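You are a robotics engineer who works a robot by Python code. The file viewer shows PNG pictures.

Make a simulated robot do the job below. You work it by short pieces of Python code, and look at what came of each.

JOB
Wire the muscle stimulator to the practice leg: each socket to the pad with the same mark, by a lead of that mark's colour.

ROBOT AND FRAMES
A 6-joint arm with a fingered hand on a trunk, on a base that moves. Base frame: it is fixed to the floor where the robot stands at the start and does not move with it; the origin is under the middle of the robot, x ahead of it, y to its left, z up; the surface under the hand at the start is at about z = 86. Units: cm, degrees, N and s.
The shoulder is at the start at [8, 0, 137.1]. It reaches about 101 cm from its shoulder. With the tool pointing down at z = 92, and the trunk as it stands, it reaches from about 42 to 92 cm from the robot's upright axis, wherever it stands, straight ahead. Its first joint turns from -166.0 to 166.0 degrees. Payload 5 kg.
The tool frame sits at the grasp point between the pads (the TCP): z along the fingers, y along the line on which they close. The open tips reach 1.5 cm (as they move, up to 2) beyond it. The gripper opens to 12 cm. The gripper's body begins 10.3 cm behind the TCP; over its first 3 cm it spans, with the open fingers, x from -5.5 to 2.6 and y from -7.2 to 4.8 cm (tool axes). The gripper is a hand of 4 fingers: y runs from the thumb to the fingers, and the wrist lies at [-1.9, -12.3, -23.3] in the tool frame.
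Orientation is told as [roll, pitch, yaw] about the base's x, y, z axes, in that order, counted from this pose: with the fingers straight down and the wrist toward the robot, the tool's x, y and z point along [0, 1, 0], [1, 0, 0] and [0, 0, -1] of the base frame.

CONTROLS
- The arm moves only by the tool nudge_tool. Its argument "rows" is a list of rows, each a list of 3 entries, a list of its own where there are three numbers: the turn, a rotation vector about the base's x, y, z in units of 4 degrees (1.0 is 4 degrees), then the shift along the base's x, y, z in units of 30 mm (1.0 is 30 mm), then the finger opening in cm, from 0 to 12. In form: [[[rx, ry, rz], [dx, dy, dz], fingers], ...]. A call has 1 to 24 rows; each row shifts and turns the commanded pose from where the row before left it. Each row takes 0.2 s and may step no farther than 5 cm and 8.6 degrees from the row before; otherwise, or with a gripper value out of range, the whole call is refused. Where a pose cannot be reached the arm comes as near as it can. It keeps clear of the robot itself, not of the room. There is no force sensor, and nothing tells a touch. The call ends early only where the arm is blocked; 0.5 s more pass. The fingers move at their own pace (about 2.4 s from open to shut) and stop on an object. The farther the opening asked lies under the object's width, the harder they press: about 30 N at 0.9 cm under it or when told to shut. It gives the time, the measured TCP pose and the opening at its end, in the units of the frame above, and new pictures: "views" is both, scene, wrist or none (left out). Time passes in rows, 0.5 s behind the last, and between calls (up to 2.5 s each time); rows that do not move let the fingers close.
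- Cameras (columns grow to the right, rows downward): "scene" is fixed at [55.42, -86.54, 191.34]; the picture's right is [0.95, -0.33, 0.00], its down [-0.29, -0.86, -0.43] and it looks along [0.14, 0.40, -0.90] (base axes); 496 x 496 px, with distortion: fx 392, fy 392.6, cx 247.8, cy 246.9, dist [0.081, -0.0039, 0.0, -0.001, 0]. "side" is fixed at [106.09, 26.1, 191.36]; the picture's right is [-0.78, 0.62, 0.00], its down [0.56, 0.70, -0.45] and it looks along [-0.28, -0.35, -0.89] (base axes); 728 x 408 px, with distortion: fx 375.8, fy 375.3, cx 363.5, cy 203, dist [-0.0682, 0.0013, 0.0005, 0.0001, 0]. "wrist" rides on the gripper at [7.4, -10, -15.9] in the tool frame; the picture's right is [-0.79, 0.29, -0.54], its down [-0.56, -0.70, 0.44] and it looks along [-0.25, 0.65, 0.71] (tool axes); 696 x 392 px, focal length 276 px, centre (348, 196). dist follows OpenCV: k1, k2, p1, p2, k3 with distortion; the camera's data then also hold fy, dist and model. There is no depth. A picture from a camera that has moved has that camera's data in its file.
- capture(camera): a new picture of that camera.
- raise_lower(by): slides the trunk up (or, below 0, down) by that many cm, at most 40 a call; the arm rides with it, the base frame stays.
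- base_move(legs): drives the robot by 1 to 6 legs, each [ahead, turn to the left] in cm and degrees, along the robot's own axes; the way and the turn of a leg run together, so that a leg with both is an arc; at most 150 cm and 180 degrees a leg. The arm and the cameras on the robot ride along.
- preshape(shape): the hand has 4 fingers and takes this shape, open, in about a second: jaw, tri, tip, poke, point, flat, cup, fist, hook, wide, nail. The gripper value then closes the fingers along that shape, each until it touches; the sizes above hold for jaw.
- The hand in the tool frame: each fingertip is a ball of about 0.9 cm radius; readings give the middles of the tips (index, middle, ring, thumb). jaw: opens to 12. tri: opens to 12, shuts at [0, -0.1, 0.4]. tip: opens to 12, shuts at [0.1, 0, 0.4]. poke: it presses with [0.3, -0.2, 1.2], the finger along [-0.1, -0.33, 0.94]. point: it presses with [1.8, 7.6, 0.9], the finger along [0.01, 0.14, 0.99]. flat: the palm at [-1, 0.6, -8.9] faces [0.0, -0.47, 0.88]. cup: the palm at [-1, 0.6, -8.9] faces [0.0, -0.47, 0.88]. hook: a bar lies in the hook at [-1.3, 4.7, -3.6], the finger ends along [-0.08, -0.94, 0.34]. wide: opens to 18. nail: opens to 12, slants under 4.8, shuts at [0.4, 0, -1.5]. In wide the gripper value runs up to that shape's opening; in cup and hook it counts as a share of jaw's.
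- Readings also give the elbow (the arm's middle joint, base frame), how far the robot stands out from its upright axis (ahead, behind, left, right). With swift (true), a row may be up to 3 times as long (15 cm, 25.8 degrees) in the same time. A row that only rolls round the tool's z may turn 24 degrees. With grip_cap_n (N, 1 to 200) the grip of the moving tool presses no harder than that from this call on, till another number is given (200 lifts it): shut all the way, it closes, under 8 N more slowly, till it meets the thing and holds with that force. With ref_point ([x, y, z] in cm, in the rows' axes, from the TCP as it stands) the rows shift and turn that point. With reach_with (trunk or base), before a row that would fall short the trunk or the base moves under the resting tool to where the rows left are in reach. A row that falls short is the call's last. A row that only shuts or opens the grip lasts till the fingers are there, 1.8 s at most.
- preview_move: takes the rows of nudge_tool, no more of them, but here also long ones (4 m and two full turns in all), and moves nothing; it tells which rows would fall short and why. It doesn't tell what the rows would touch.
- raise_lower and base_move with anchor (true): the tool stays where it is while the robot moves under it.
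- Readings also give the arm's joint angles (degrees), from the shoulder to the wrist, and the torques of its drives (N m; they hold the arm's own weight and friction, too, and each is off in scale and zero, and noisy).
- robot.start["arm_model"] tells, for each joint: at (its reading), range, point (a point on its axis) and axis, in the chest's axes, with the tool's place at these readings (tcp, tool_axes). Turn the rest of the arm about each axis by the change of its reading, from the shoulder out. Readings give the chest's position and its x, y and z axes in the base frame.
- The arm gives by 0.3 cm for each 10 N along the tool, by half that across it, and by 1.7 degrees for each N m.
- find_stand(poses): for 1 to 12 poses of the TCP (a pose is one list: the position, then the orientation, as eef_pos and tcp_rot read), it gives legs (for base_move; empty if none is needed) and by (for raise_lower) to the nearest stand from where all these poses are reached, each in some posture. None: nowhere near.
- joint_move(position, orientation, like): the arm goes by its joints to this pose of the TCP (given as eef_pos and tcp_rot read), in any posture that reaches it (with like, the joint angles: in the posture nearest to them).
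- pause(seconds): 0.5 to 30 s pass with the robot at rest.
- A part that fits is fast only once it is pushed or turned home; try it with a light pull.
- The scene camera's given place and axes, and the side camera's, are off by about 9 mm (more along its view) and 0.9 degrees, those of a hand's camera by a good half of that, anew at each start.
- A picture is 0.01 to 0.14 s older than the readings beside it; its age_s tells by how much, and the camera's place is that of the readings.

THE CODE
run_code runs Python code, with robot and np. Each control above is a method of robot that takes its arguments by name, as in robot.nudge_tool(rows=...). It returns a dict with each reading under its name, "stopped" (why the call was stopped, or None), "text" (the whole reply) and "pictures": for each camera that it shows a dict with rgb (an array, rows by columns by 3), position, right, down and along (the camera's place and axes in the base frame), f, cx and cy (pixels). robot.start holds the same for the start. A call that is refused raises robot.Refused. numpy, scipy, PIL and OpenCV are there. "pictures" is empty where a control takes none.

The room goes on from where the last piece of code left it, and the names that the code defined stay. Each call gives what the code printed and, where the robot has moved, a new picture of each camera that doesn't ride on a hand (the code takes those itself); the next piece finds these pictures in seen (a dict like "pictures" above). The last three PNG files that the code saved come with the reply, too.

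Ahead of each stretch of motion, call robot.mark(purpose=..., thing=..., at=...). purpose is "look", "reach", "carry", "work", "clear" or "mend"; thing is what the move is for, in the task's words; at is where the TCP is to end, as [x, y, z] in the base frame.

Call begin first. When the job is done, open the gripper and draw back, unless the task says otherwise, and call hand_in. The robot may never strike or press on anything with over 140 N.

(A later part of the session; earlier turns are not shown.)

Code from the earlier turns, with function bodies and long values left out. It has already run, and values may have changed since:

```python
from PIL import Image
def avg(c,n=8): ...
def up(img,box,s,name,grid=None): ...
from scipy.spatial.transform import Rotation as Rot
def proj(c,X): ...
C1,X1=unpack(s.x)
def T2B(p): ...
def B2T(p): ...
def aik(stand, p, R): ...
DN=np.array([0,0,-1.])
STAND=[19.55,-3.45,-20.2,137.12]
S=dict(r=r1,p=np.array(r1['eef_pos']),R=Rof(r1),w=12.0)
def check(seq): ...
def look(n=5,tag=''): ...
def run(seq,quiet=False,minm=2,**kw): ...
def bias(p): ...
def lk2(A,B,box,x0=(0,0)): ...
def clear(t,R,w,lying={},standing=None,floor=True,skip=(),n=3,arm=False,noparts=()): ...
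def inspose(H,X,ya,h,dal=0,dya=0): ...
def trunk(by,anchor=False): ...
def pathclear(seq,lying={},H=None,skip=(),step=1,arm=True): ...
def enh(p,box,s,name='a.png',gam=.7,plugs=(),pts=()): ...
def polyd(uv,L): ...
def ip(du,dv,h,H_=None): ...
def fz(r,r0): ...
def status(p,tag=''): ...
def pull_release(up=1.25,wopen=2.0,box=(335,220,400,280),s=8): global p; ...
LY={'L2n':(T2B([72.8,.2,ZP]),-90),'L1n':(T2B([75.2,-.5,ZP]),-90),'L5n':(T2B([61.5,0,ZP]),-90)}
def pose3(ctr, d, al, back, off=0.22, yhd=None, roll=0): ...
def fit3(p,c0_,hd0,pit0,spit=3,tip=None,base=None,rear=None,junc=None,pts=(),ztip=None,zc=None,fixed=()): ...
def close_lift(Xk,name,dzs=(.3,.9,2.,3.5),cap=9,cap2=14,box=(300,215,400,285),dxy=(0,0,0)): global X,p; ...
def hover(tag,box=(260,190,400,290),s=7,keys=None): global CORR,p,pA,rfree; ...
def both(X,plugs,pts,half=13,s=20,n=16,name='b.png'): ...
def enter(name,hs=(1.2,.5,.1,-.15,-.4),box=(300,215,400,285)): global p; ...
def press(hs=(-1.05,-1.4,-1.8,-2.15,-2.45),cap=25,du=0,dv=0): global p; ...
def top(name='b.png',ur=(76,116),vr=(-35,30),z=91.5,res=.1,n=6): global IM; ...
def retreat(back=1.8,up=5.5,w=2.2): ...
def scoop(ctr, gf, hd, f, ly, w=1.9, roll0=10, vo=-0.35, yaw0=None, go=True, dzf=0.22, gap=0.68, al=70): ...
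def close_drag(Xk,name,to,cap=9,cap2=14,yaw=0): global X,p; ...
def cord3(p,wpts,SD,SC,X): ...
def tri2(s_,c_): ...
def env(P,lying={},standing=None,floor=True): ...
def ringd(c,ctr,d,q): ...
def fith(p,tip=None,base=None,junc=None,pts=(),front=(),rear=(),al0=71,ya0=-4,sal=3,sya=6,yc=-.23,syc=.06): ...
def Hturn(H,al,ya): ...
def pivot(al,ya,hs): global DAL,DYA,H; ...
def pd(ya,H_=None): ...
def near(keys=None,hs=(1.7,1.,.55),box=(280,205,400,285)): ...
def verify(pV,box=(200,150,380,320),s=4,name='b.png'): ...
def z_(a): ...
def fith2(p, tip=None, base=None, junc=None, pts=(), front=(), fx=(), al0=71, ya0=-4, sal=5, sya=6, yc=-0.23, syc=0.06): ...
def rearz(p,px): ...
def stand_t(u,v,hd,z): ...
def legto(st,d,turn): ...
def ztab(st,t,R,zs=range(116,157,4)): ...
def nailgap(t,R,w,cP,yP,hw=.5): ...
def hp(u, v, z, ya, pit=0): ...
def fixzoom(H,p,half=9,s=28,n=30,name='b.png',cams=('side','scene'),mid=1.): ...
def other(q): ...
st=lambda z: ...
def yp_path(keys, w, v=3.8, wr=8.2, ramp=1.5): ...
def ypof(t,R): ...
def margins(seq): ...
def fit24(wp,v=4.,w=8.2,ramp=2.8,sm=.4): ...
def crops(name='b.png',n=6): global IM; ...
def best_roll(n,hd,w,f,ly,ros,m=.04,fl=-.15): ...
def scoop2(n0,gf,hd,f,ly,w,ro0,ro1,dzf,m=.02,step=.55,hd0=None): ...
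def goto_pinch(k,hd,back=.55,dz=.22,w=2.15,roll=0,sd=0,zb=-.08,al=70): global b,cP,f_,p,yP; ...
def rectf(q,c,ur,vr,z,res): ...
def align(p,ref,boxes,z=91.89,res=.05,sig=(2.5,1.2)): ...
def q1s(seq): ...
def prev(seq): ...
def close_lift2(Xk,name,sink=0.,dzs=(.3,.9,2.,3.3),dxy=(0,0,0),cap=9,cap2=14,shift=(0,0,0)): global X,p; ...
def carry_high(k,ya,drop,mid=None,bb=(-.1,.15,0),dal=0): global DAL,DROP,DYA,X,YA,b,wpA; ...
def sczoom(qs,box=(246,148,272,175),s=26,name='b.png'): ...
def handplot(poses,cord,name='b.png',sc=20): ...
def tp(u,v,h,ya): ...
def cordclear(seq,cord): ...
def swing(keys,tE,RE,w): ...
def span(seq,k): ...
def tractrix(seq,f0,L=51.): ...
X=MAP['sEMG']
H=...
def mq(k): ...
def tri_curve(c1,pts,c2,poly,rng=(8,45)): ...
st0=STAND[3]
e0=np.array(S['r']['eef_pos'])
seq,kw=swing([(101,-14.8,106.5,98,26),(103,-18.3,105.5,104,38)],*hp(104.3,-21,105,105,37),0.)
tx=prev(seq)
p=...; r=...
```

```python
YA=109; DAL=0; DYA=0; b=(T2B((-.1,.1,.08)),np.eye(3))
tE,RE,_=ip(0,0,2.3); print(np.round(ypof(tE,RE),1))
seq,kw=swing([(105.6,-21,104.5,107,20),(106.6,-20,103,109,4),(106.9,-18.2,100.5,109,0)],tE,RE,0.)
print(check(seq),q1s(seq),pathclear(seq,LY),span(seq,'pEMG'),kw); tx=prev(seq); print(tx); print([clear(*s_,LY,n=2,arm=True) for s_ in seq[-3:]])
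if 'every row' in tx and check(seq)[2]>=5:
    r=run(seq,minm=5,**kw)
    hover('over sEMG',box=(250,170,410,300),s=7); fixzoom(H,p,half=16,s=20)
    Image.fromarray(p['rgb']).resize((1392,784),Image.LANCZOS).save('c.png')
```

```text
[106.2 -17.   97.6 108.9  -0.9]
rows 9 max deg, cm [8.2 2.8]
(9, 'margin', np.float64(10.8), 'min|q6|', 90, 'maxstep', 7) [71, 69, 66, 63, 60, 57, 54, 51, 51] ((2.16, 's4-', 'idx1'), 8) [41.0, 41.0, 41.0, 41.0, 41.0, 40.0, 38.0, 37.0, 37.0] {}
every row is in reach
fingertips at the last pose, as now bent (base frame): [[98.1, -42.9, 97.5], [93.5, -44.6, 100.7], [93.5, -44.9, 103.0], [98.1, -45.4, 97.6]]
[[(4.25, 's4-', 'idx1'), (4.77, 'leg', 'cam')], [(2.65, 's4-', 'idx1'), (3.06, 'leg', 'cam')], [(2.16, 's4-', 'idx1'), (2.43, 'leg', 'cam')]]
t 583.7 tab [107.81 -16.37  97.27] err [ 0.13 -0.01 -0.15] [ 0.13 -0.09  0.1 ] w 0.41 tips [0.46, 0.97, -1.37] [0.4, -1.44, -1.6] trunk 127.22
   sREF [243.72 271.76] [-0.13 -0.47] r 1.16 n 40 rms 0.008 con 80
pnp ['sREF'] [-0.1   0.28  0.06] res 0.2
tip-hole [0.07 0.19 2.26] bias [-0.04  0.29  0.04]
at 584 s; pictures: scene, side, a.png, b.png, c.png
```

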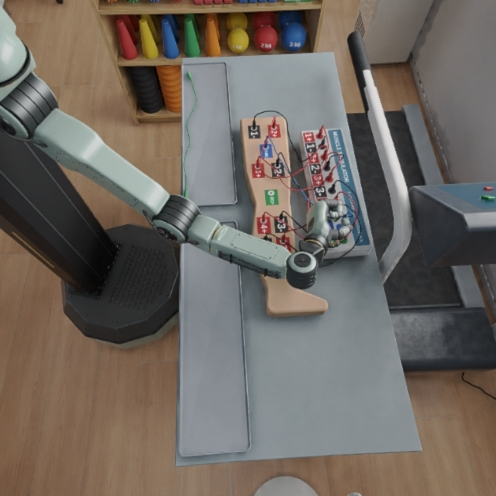

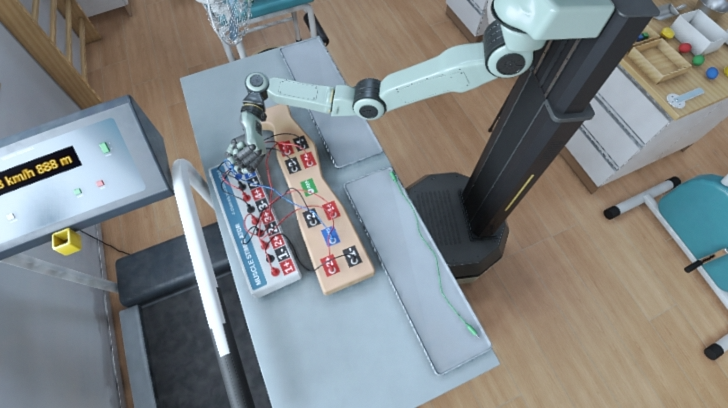

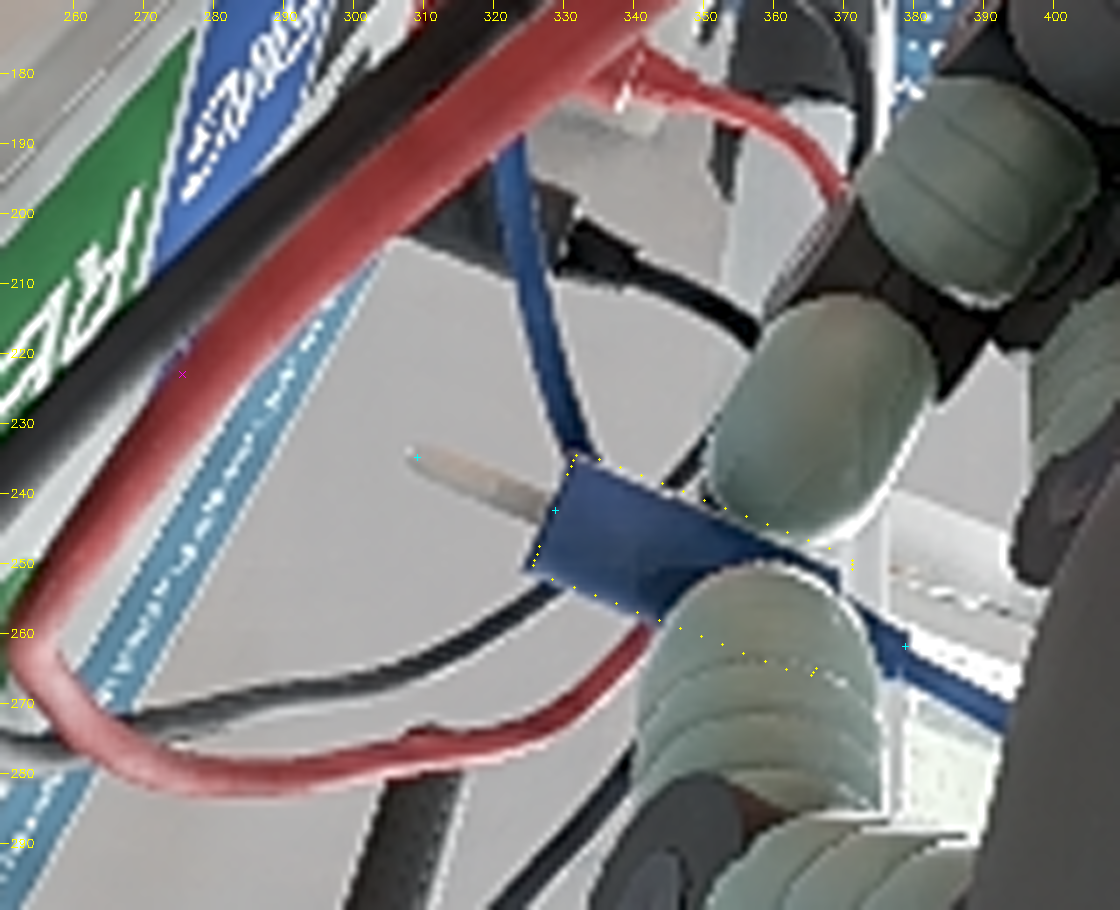

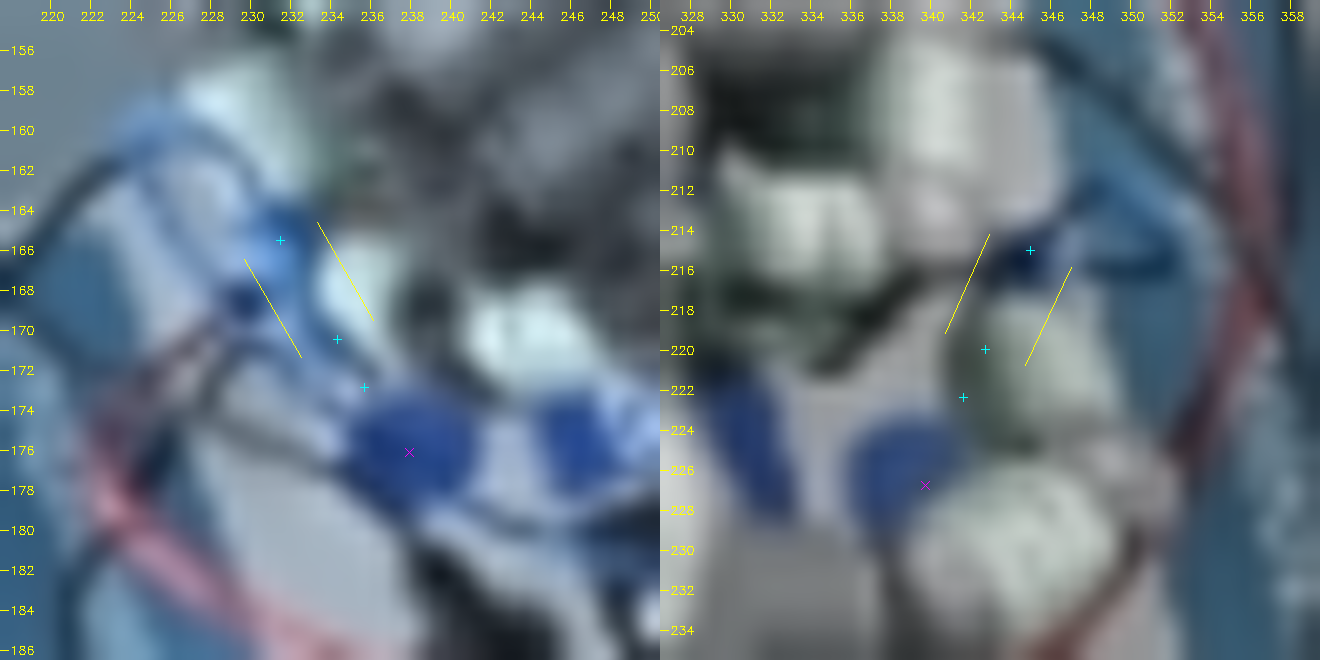

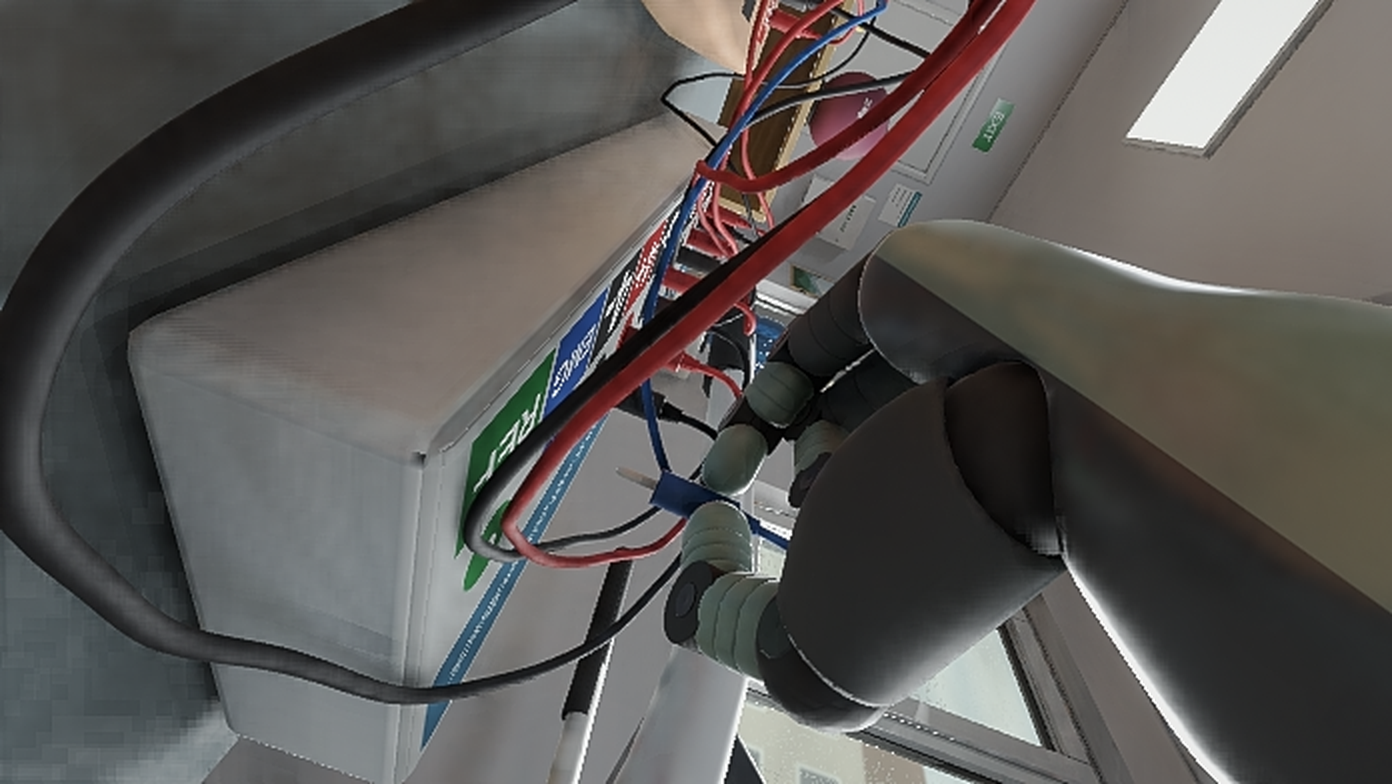

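```python
t0,R0=p['pose']; p2=look(16,'hov2'); p2['pose']=p['pose']
H=fith2(p,tip=(307.6,234.2),base=(328.0,242.6),junc=(378.5,263.3),pts=[(335,235.7),(343,238.9),(364,248.2),(368,250.2),(326,251.4),(333,254.2),(341,257.4)],yc=-.28,syc=.05,al0=71.4,sal=3,fx=[('scene',-1.37,0,345.4,.4),('side',-1.2,0,231.5,.4),('side',1.0,0,233.9,.5)])
enh(p2,(300,222,395,277),14,gam=.6,plugs=[(t0+R0@H['c'],R0@H['d'])]); fixzoom(H,p,half=11,s=28)
```

```text
in hand [ 0.86 -0.29 -0.64 71.4   0.21] sd [0.04 0.05 0.08 2.62 1.63] tip [ 3.46 -0.28  0.24] worst 2.4 back 0.72 off 0.70 tip-hole [0.16 0.35 2.2 ] dir [-0.01  0.04 -1.  ] [-0.5  0.2 -0.7 -1.5  0.4  1.   1.7 -2.2  0.1  2.4 -0.4 -0.3 -0.5  0.3 -0.5 -0.3 -0.3 -0.   0.7]
at 584 s; pictures: a.png, b.png
```

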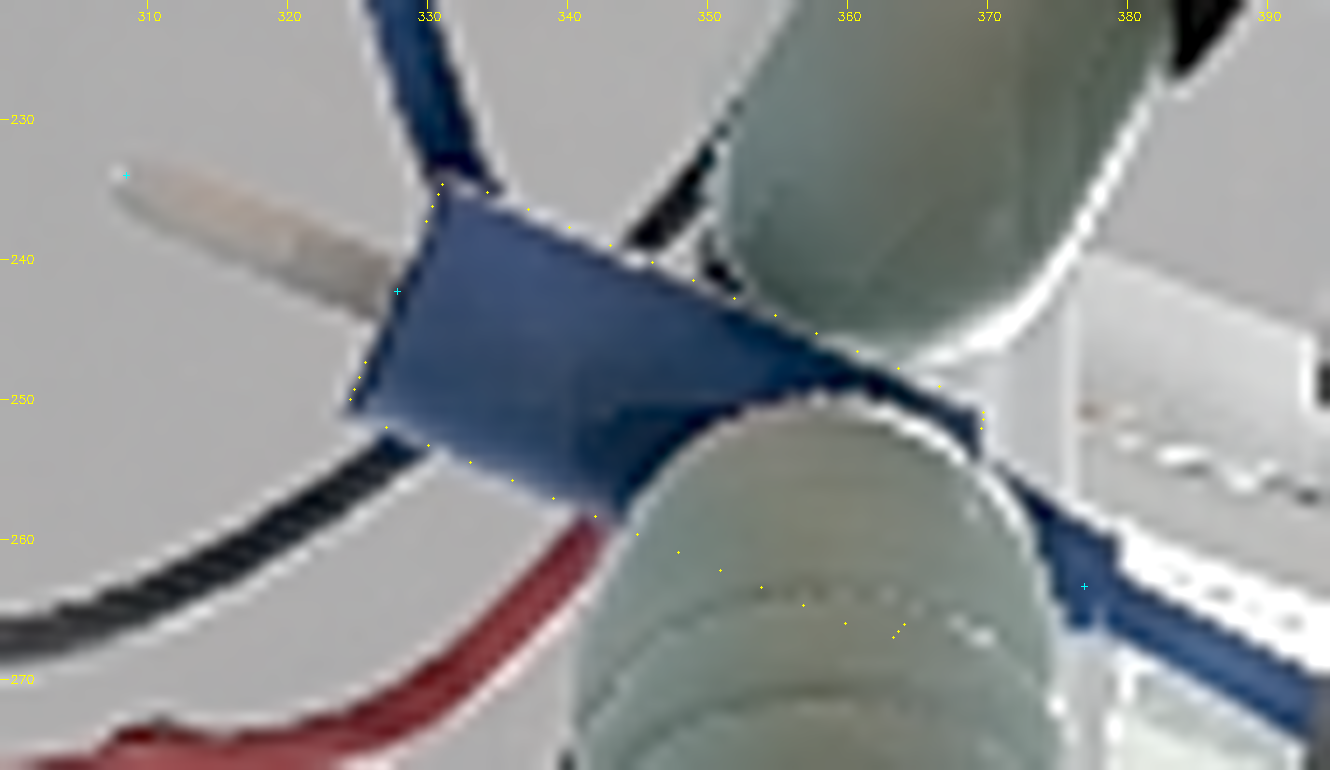

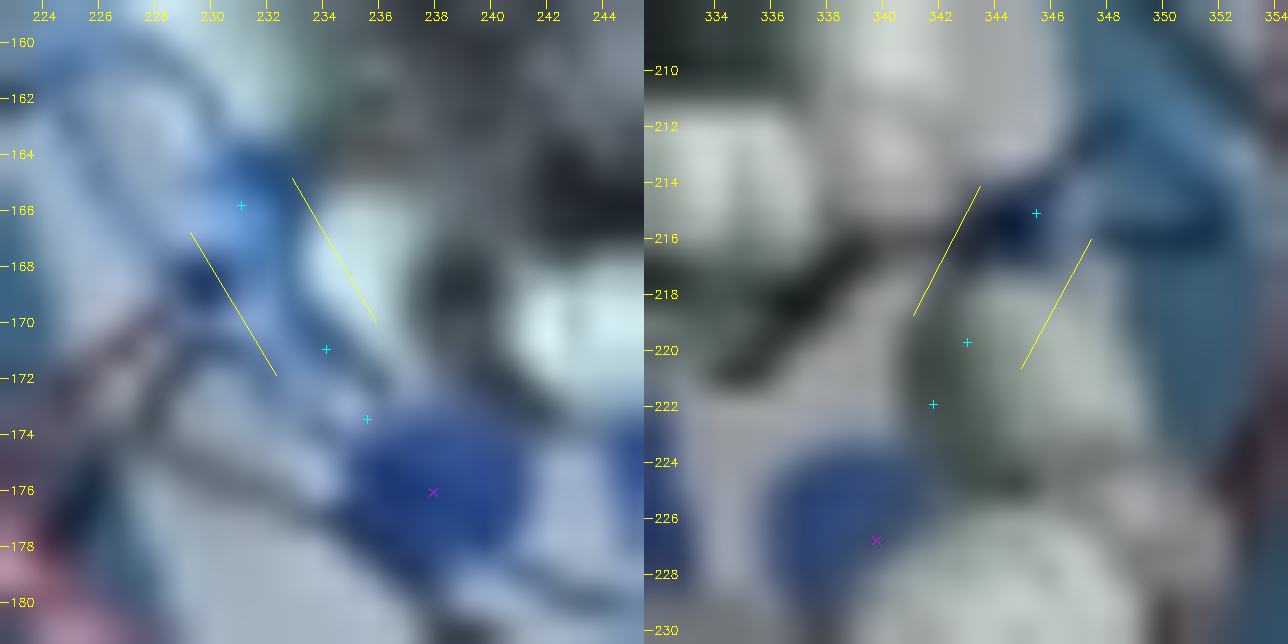

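```python
q2=avg('side',60); a=q2['f32']; box=(226,160,244,181)
def chan(a,lo,hi): return np.repeat((255*np.clip((a-lo)/(hi-lo),0,1)).astype(np.uint8)[...,None],3,2)
ims=[up(q2['rgb'],box,26,None,2),up(chan(a.mean(2),60,230),box,26,None,2),up(chan(a[...,2]-a[...,0],0,130),box,26,None,2)]
Image.fromarray(np.hstack(ims)).save('b.png')
for s_ in (-2.15,-1.37,0,1.37,2.75): print(s_,proj(C1['side'],t0+R0@(H['c']+s_*H['d'])).round(1))
tips=np.array(p['r']['fingertips']); print(proj(C1['side'],t0+tips[[0,3]]@R0.T).round(1))
```

```text
-2.15 [[230.2 164.3]]
-1.37 [[231.1 165.8]]
0 [[232.7 168.4]]
1.37 [[234.2 171. ]]
2.75 [[235.6 173.5]]
[[235.9 168.7]
 [231.9 163.2]]
at 584 s; pictures: b.png
```

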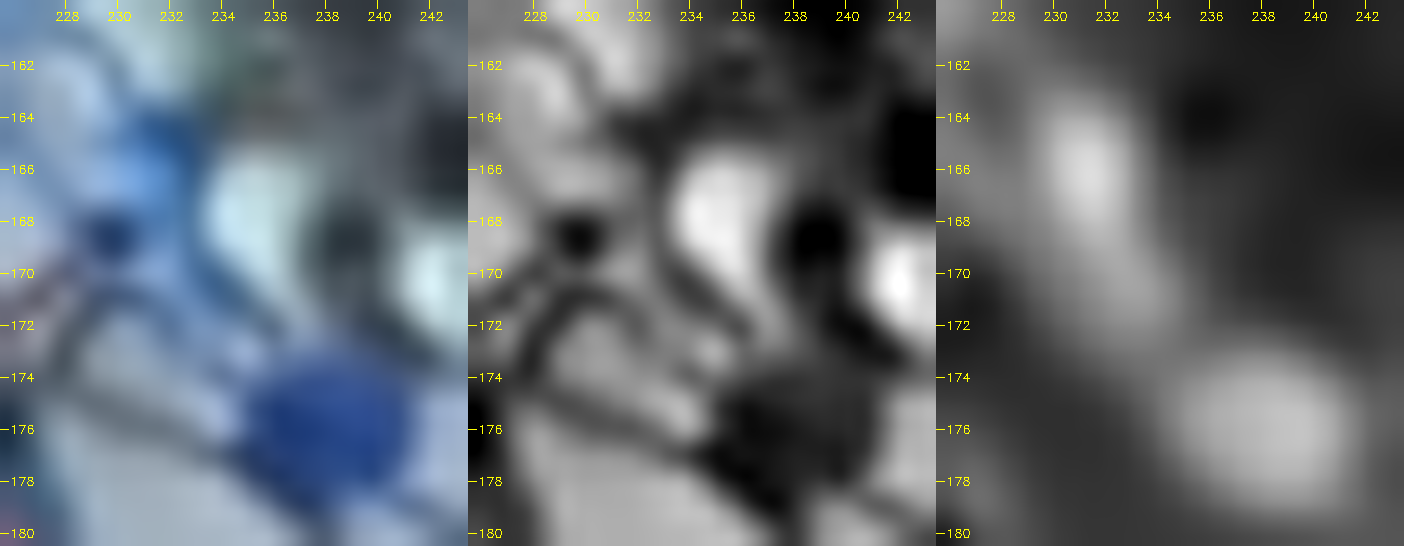

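```python
b=bias(p); print(B2T(b[0])); b=(b[0]+T2B([-.06,0,.06]),b[1]); DAL=3; DYA=1
robot.mark(purpose='work',thing='blue lead plug into socket EMG',at=[float(x) for x in inspose(H,X,YA,-1.38,DAL,DYA)[0]])
seq=[ip(0,0,h) for h in (1.7,.9,.4)]; print(check(seq),clear(*inspose(H,X,YA,-.55,DAL,DYA),.4,LY,arm=True,n=4),clear(*inspose(Hturn(H,64,-2),X,YA,-1.75),.4,LY,arm=True,n=4)); r=run(seq)
p=look(10,'near'); t0,R0=status(p)
enh(p,(280,200,400,285),10,gam=.7,plugs=[(t0+R0@H['c'],R0@H['d'])],pts=[X]); fixzoom(H,p,half=10,s=30)
```

```text
[-0.04  0.29  0.04]
(3, 'margin', np.float64(14.7), 'min|q6|', 90, 'maxstep', 1) [(0.8, 's4-', 'idx1'), (1.27, 'leg', 'cam'), (1.94, 'stim', 'idx1'), (4.2, 's4+', 'idx2')] [(0.85, 'leg', 'cam'), (0.87, 'stim', 'idx1'), (0.96, 's4-', 'idx1'), (4.34, 's4+', 'idx2')]
t 584.7 tab [107.7  -16.65  95.41] err [ 0.01 -0.18 -0.09] [-0.   -0.33  0.29] w 0.42 tips [0.58, 1.03, -1.45] [0.32, -1.46, -1.73] trunk 127.22
 tip-hole [ 0.02 -0.11  0.33] F [-0.8 -0.5  0.1] w 0.42 slip [ 0.29 -1.08]
at 585 s; pictures: scene, side, a.png, b.png
```

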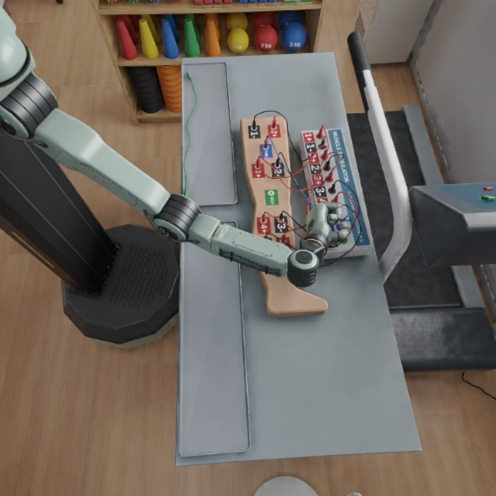

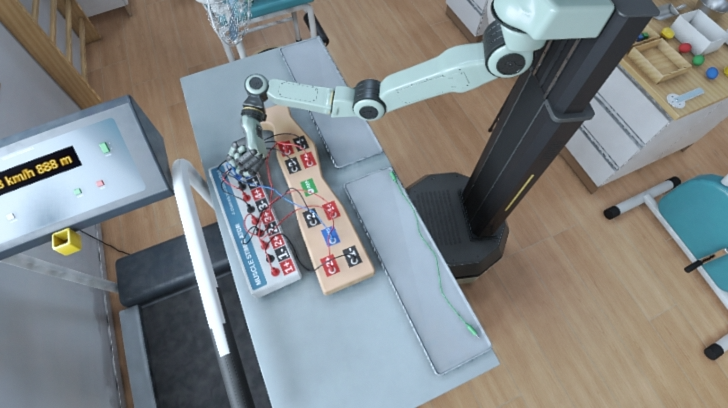

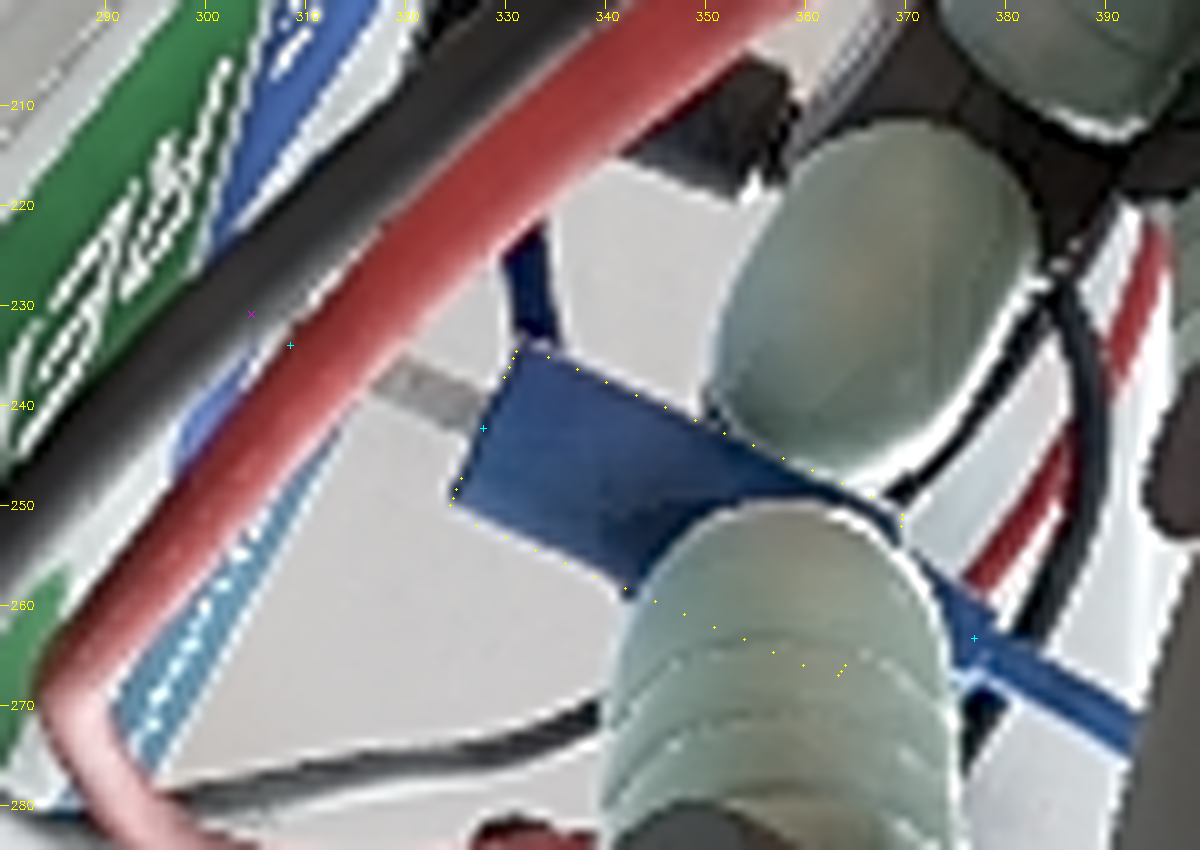

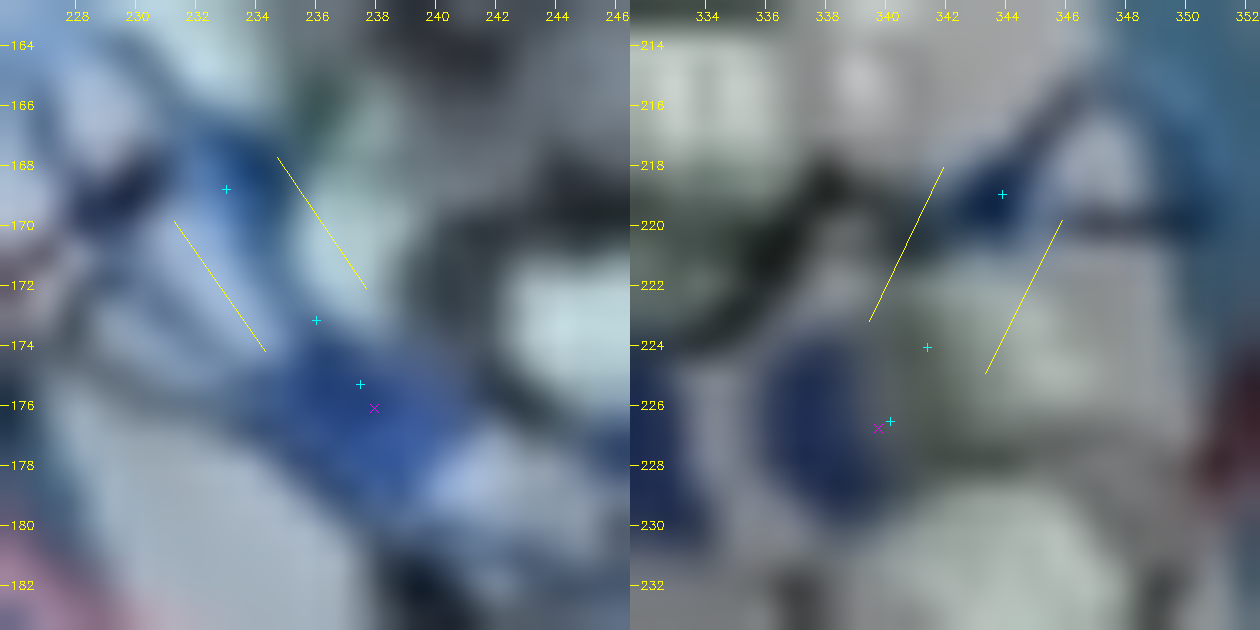

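```python
pA=p; rfree=p['r']
r=run([ip(0,.08,h) for h in (.2,-.05,-.3,-.55)])
p=look(6,'entered'); t0,R0=status(p); print('rear',lk2(pA['f32'],p['f32'],(374,258,388,272)))
enh(p,(295,210,400,285),11,gam=.65,plugs=[(t0+R0@H['c'],R0@H['d'])],pts=[X]); fixzoom(H,p,half=10,s=30)
```

```text
t 586.0 tab [107.73 -16.39  94.72] err [0.04 0.01 0.17] [-0.06 -0.45  0.3 ] w 0.43 tips [0.58, 1.03, -1.45] [0.32, -1.46, -1.73] trunk 127.22
 tip-hole [ 0.02  0.11 -0.34] F [0.6 0.4 2.4] w 0.43 slip [2.63 6.43]
rear [ 1.96 -0.17]
at 586 s; pictures: scene, side, a.png, b.png
```

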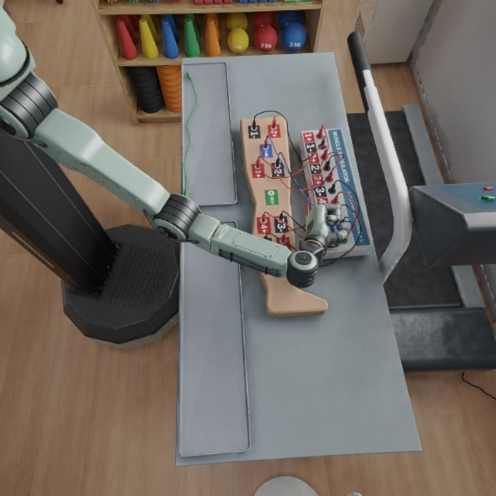

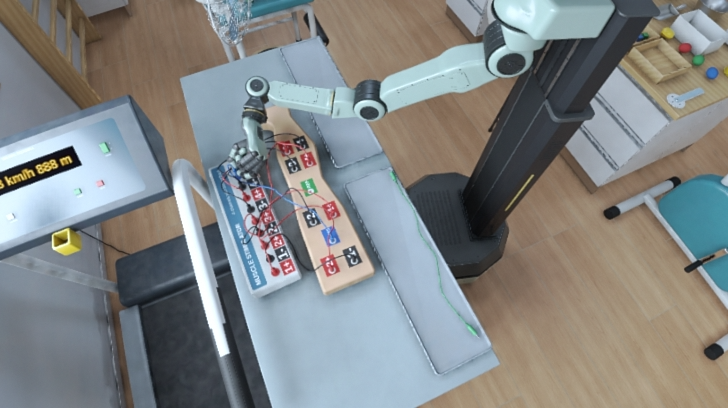

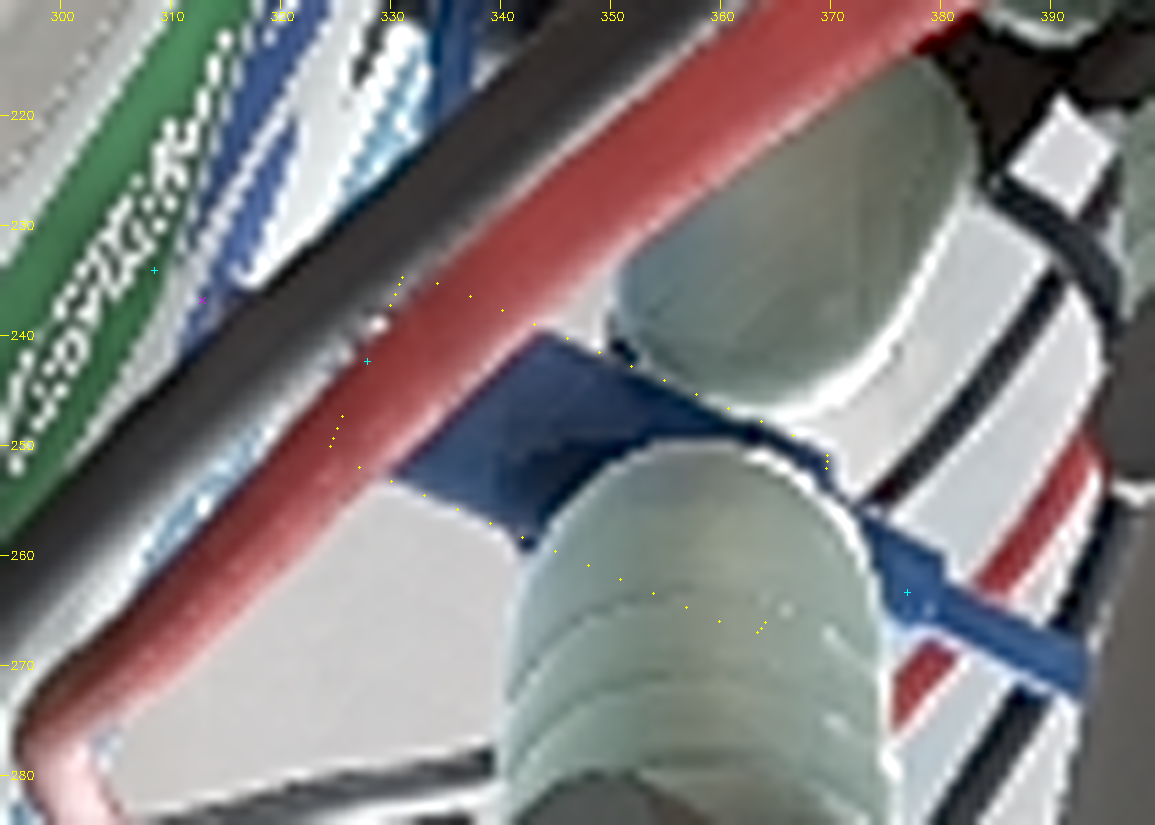

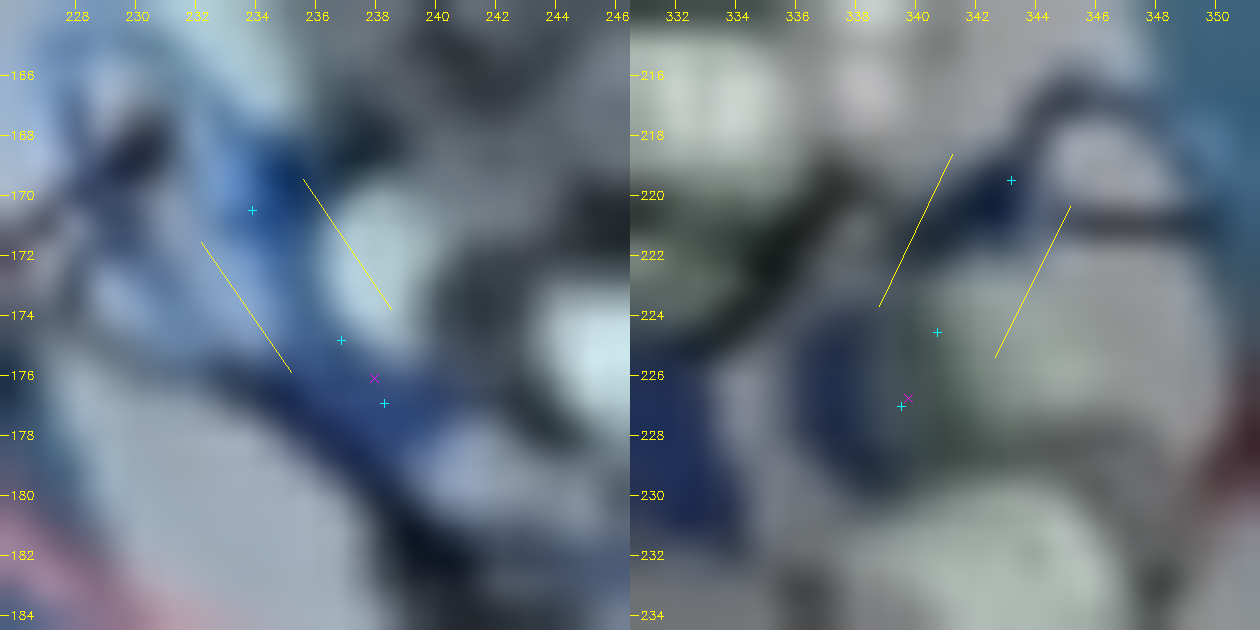

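```python
pE=p
r=run([ip(0,.03,-.7),ip(0,.02,-.85)],grip_cap_n=17)
p=look(6,'deeper'); t0,R0=status(p); print('rear',lk2(pE['f32'],p['f32'],(374,258,388,272)), clear(t0,R0,.4,LY,n=4))
enh(p,(295,210,400,285),11,gam=.65,plugs=[(t0+R0@H['c'],R0@H['d'])],pts=[X])
```

```text
t 586.8 tab [107.55 -16.27  94.43] err [-0.14  0.18  0.18] [ 0.16 -0.17  0.19] w 0.26 tips [0.74, 1.04, -1.33] [0.31, -1.39, -1.63] trunk 127.14
 tip-hole [-0.07  0.24 -0.69] F [-0.2  2.5  4. ] w 0.26 slip [-3.07 -3.14]
rear [ 0.23 -2.33] [(0.72, 's4-', 'idx1'), (1.09, 'leg', 'cam'), (1.8, 'stim', 'idx1'), (4.03, 's4+', 'idx2')]
at 587 s; pictures: scene, side, a.png
```

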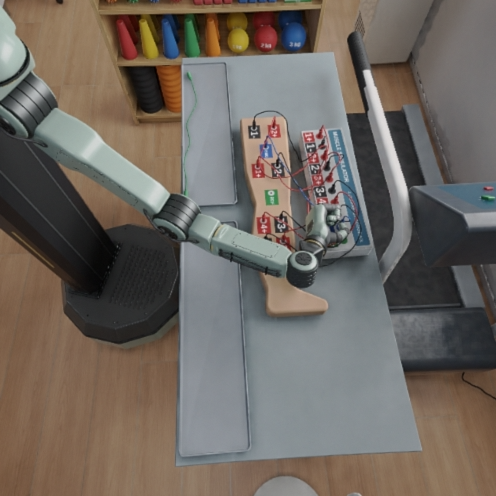

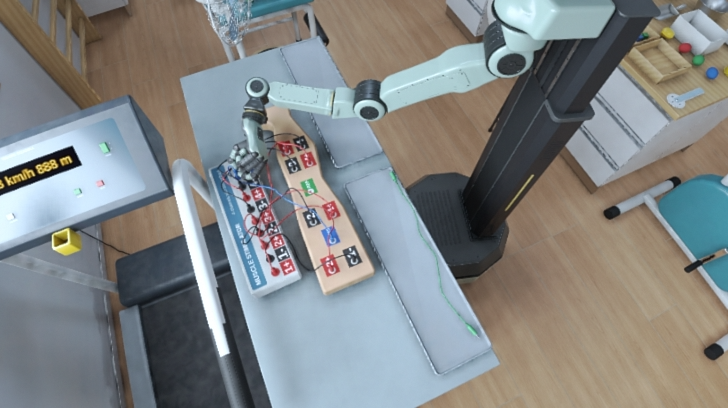

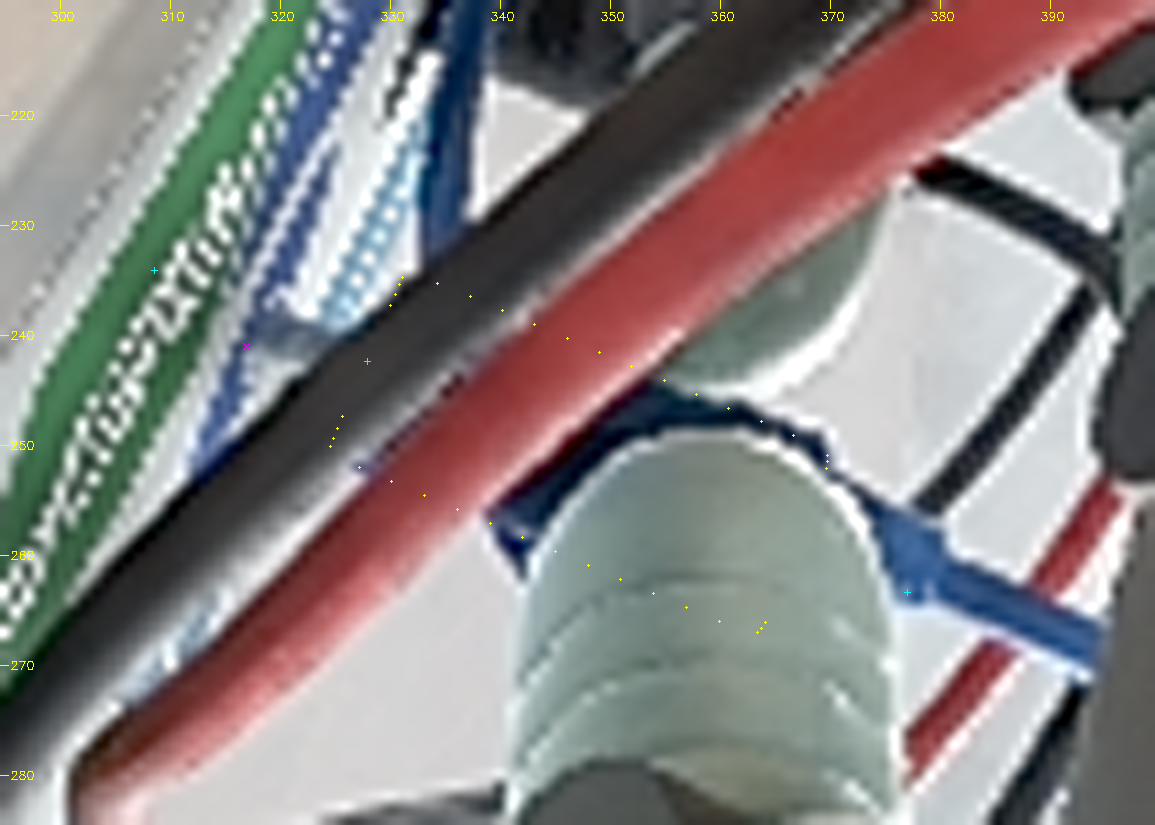

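```python
Hs=H; seq=[]
for al,h in zip((68,66.8,66,66,66,66,66),(-.9,-1.05,-1.3,-1.7,-2.1,-2.45,-2.65)):
    H=Hturn(Hs,al,-3); DAL=0; DYA=0; seq.append(ip(-.08,.06,h))
print(B2T(seq[0][0]-S['p']),np.degrees(Rot.from_matrix(seq[0][1]@S['R'].T).as_rotvec()),check(seq),clear(*inspose(H,X,YA,-1.75),.3,LY,n=3))
r=run(seq,grip_cap_n=25)
p=look(6,'pressed'); t0,R0=status(p); print(clear(t0,R0,.3,LY,n=3))
enh(p,(310,210,400,285),11,gam=.6,plugs=[(X+[0,0,1.37],DN)],pts=[X+[0,0,2.74]])
```

```text
[-0.24 -0.07 -0.03] [ 4.17  0.68 -0.  ] (7, 'margin', np.float64(12.4), 'min|q6|', 89, 'maxstep', 1) [(0.03, 'leg', 'cam'), (0.87, 'stim', 'idx1'), (0.97, 's4-', 'idx1')]
t 588.3 tab [107.62 -16.58  93.28] err [ 0.17 -0.06  0.84] [-0.17 -0.48  0.07] w 0.19 tips [0.53, 0.97, -1.29] [0.1, -1.27, -1.73] trunk 127.14
 tip-hole [ 0.06  0.01 -1.8 ] F [ 2.7  1.4 13.7] w 0.19 slip [6.73 8.12]
[(-0.06, 'leg', 'cam'), (0.81, 'stim', 'idx1'), (0.92, 's4-', 'idx1')]
at 588 s; pictures: scene, side, a.png
```

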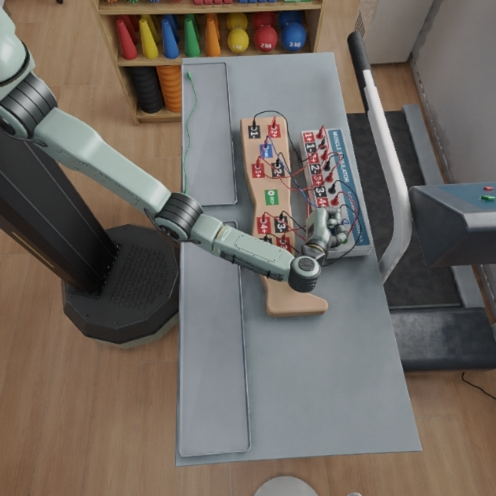

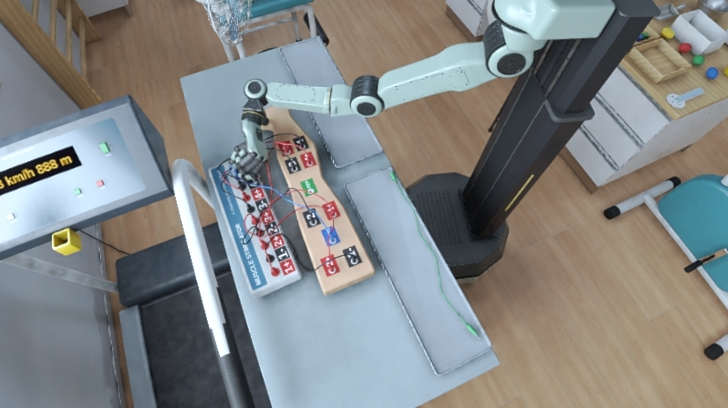

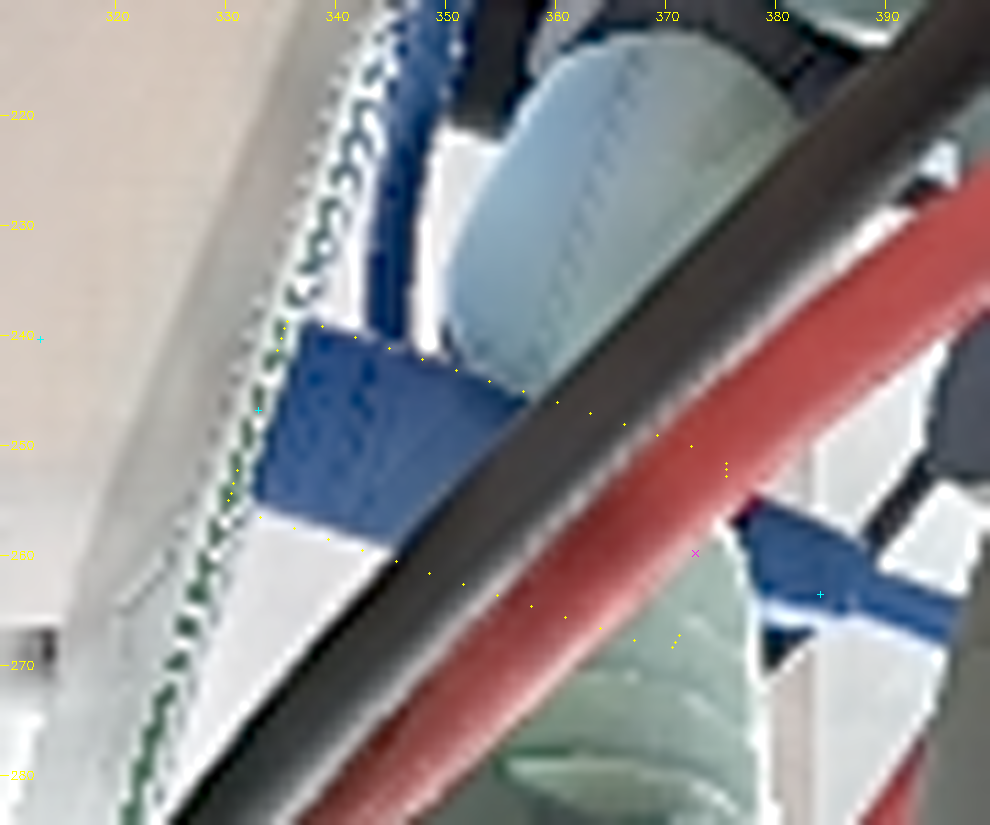

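```python
pP0=p; seq=[]
for al,h in zip((65.2,64.5),(-2.85,-3.05)):
    H=Hturn(Hs,al,-3); seq.append(ip(-.12,.06,h))
r=run(seq,grip_cap_n=28)
p=look(8,'pressed2'); t0,R0=status(p); print(clear(t0,R0,.3,LY,n=3))
enh(p,(310,210,400,285),11,gam=.6,plugs=[(X+[0,0,1.37],DN)],pts=[X+[0,0,2.74]])
```

```text
t 589.2 tab [107.52 -16.52  92.97] err [0.12 0.01 0.96] [ 0.12 -0.7   0.06] w 0.1 tips [0.6, 1.12, -1.25] [-0.12, -1.26, -1.59] trunk 127.13
 tip-hole [ 0.04  0.02 -2.12] F [ 2.5  1.4 15.5] w 0.1 slip [11.4   8.98]
[(0.0, 'leg', 'cam'), (0.51, 'stim', 'idx1'), (0.95, 's4-', 'idx1')]
at 589 s; pictures: scene, side, a.png
```

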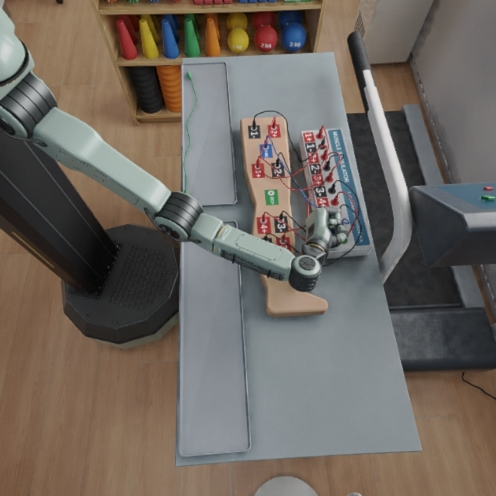

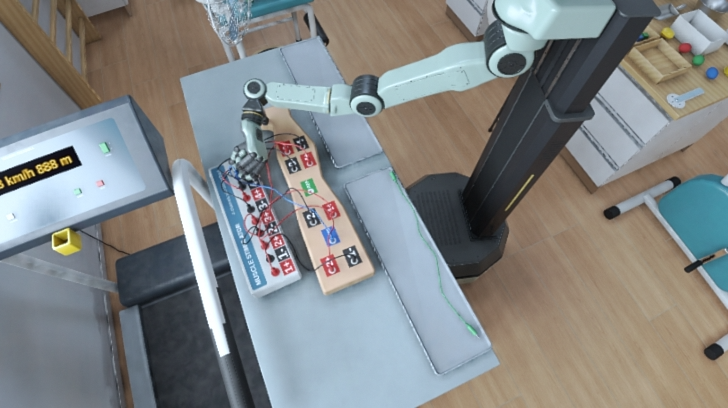

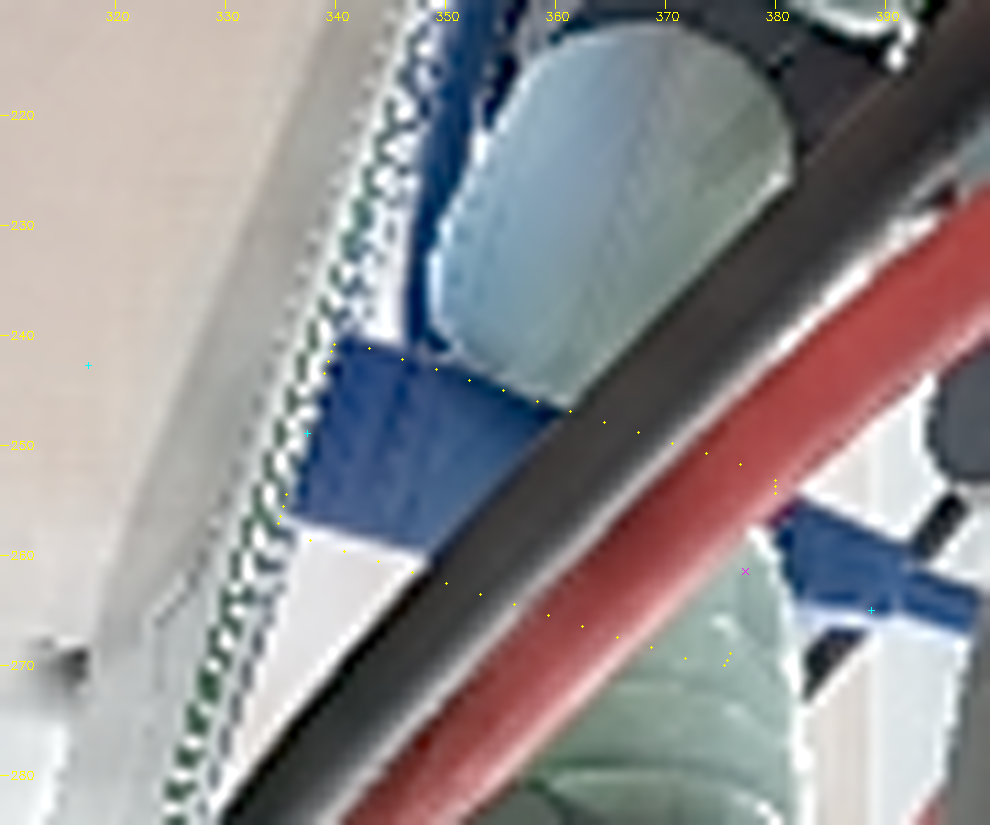

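```python
pull_release(up=1.45,wopen=1.8,box=(325,220,400,280),s=8)
```

```text
t 589.8 tab [107.46 -16.57  93.04] err [ 0.06 -0.05 -0.42] [ 0.08  0.02 -0.01] w 0.02 tips [0.62, 0.98, -1.14] [0.08, -1.14, -1.6] trunk 127.13
pull F [ 3.  -0.6 -4.3] rise 0.07
t 590.6 tab [107.4  -16.5   93.25] err [-0.    0.03  0.09] [ 0.08 -0.29 -0.02] w 0.33 tips [0.67, 1.22, -1.23] [0.02, -1.32, -1.69] trunk 127.12
at 591 s; pictures: scene, side, a.png
```

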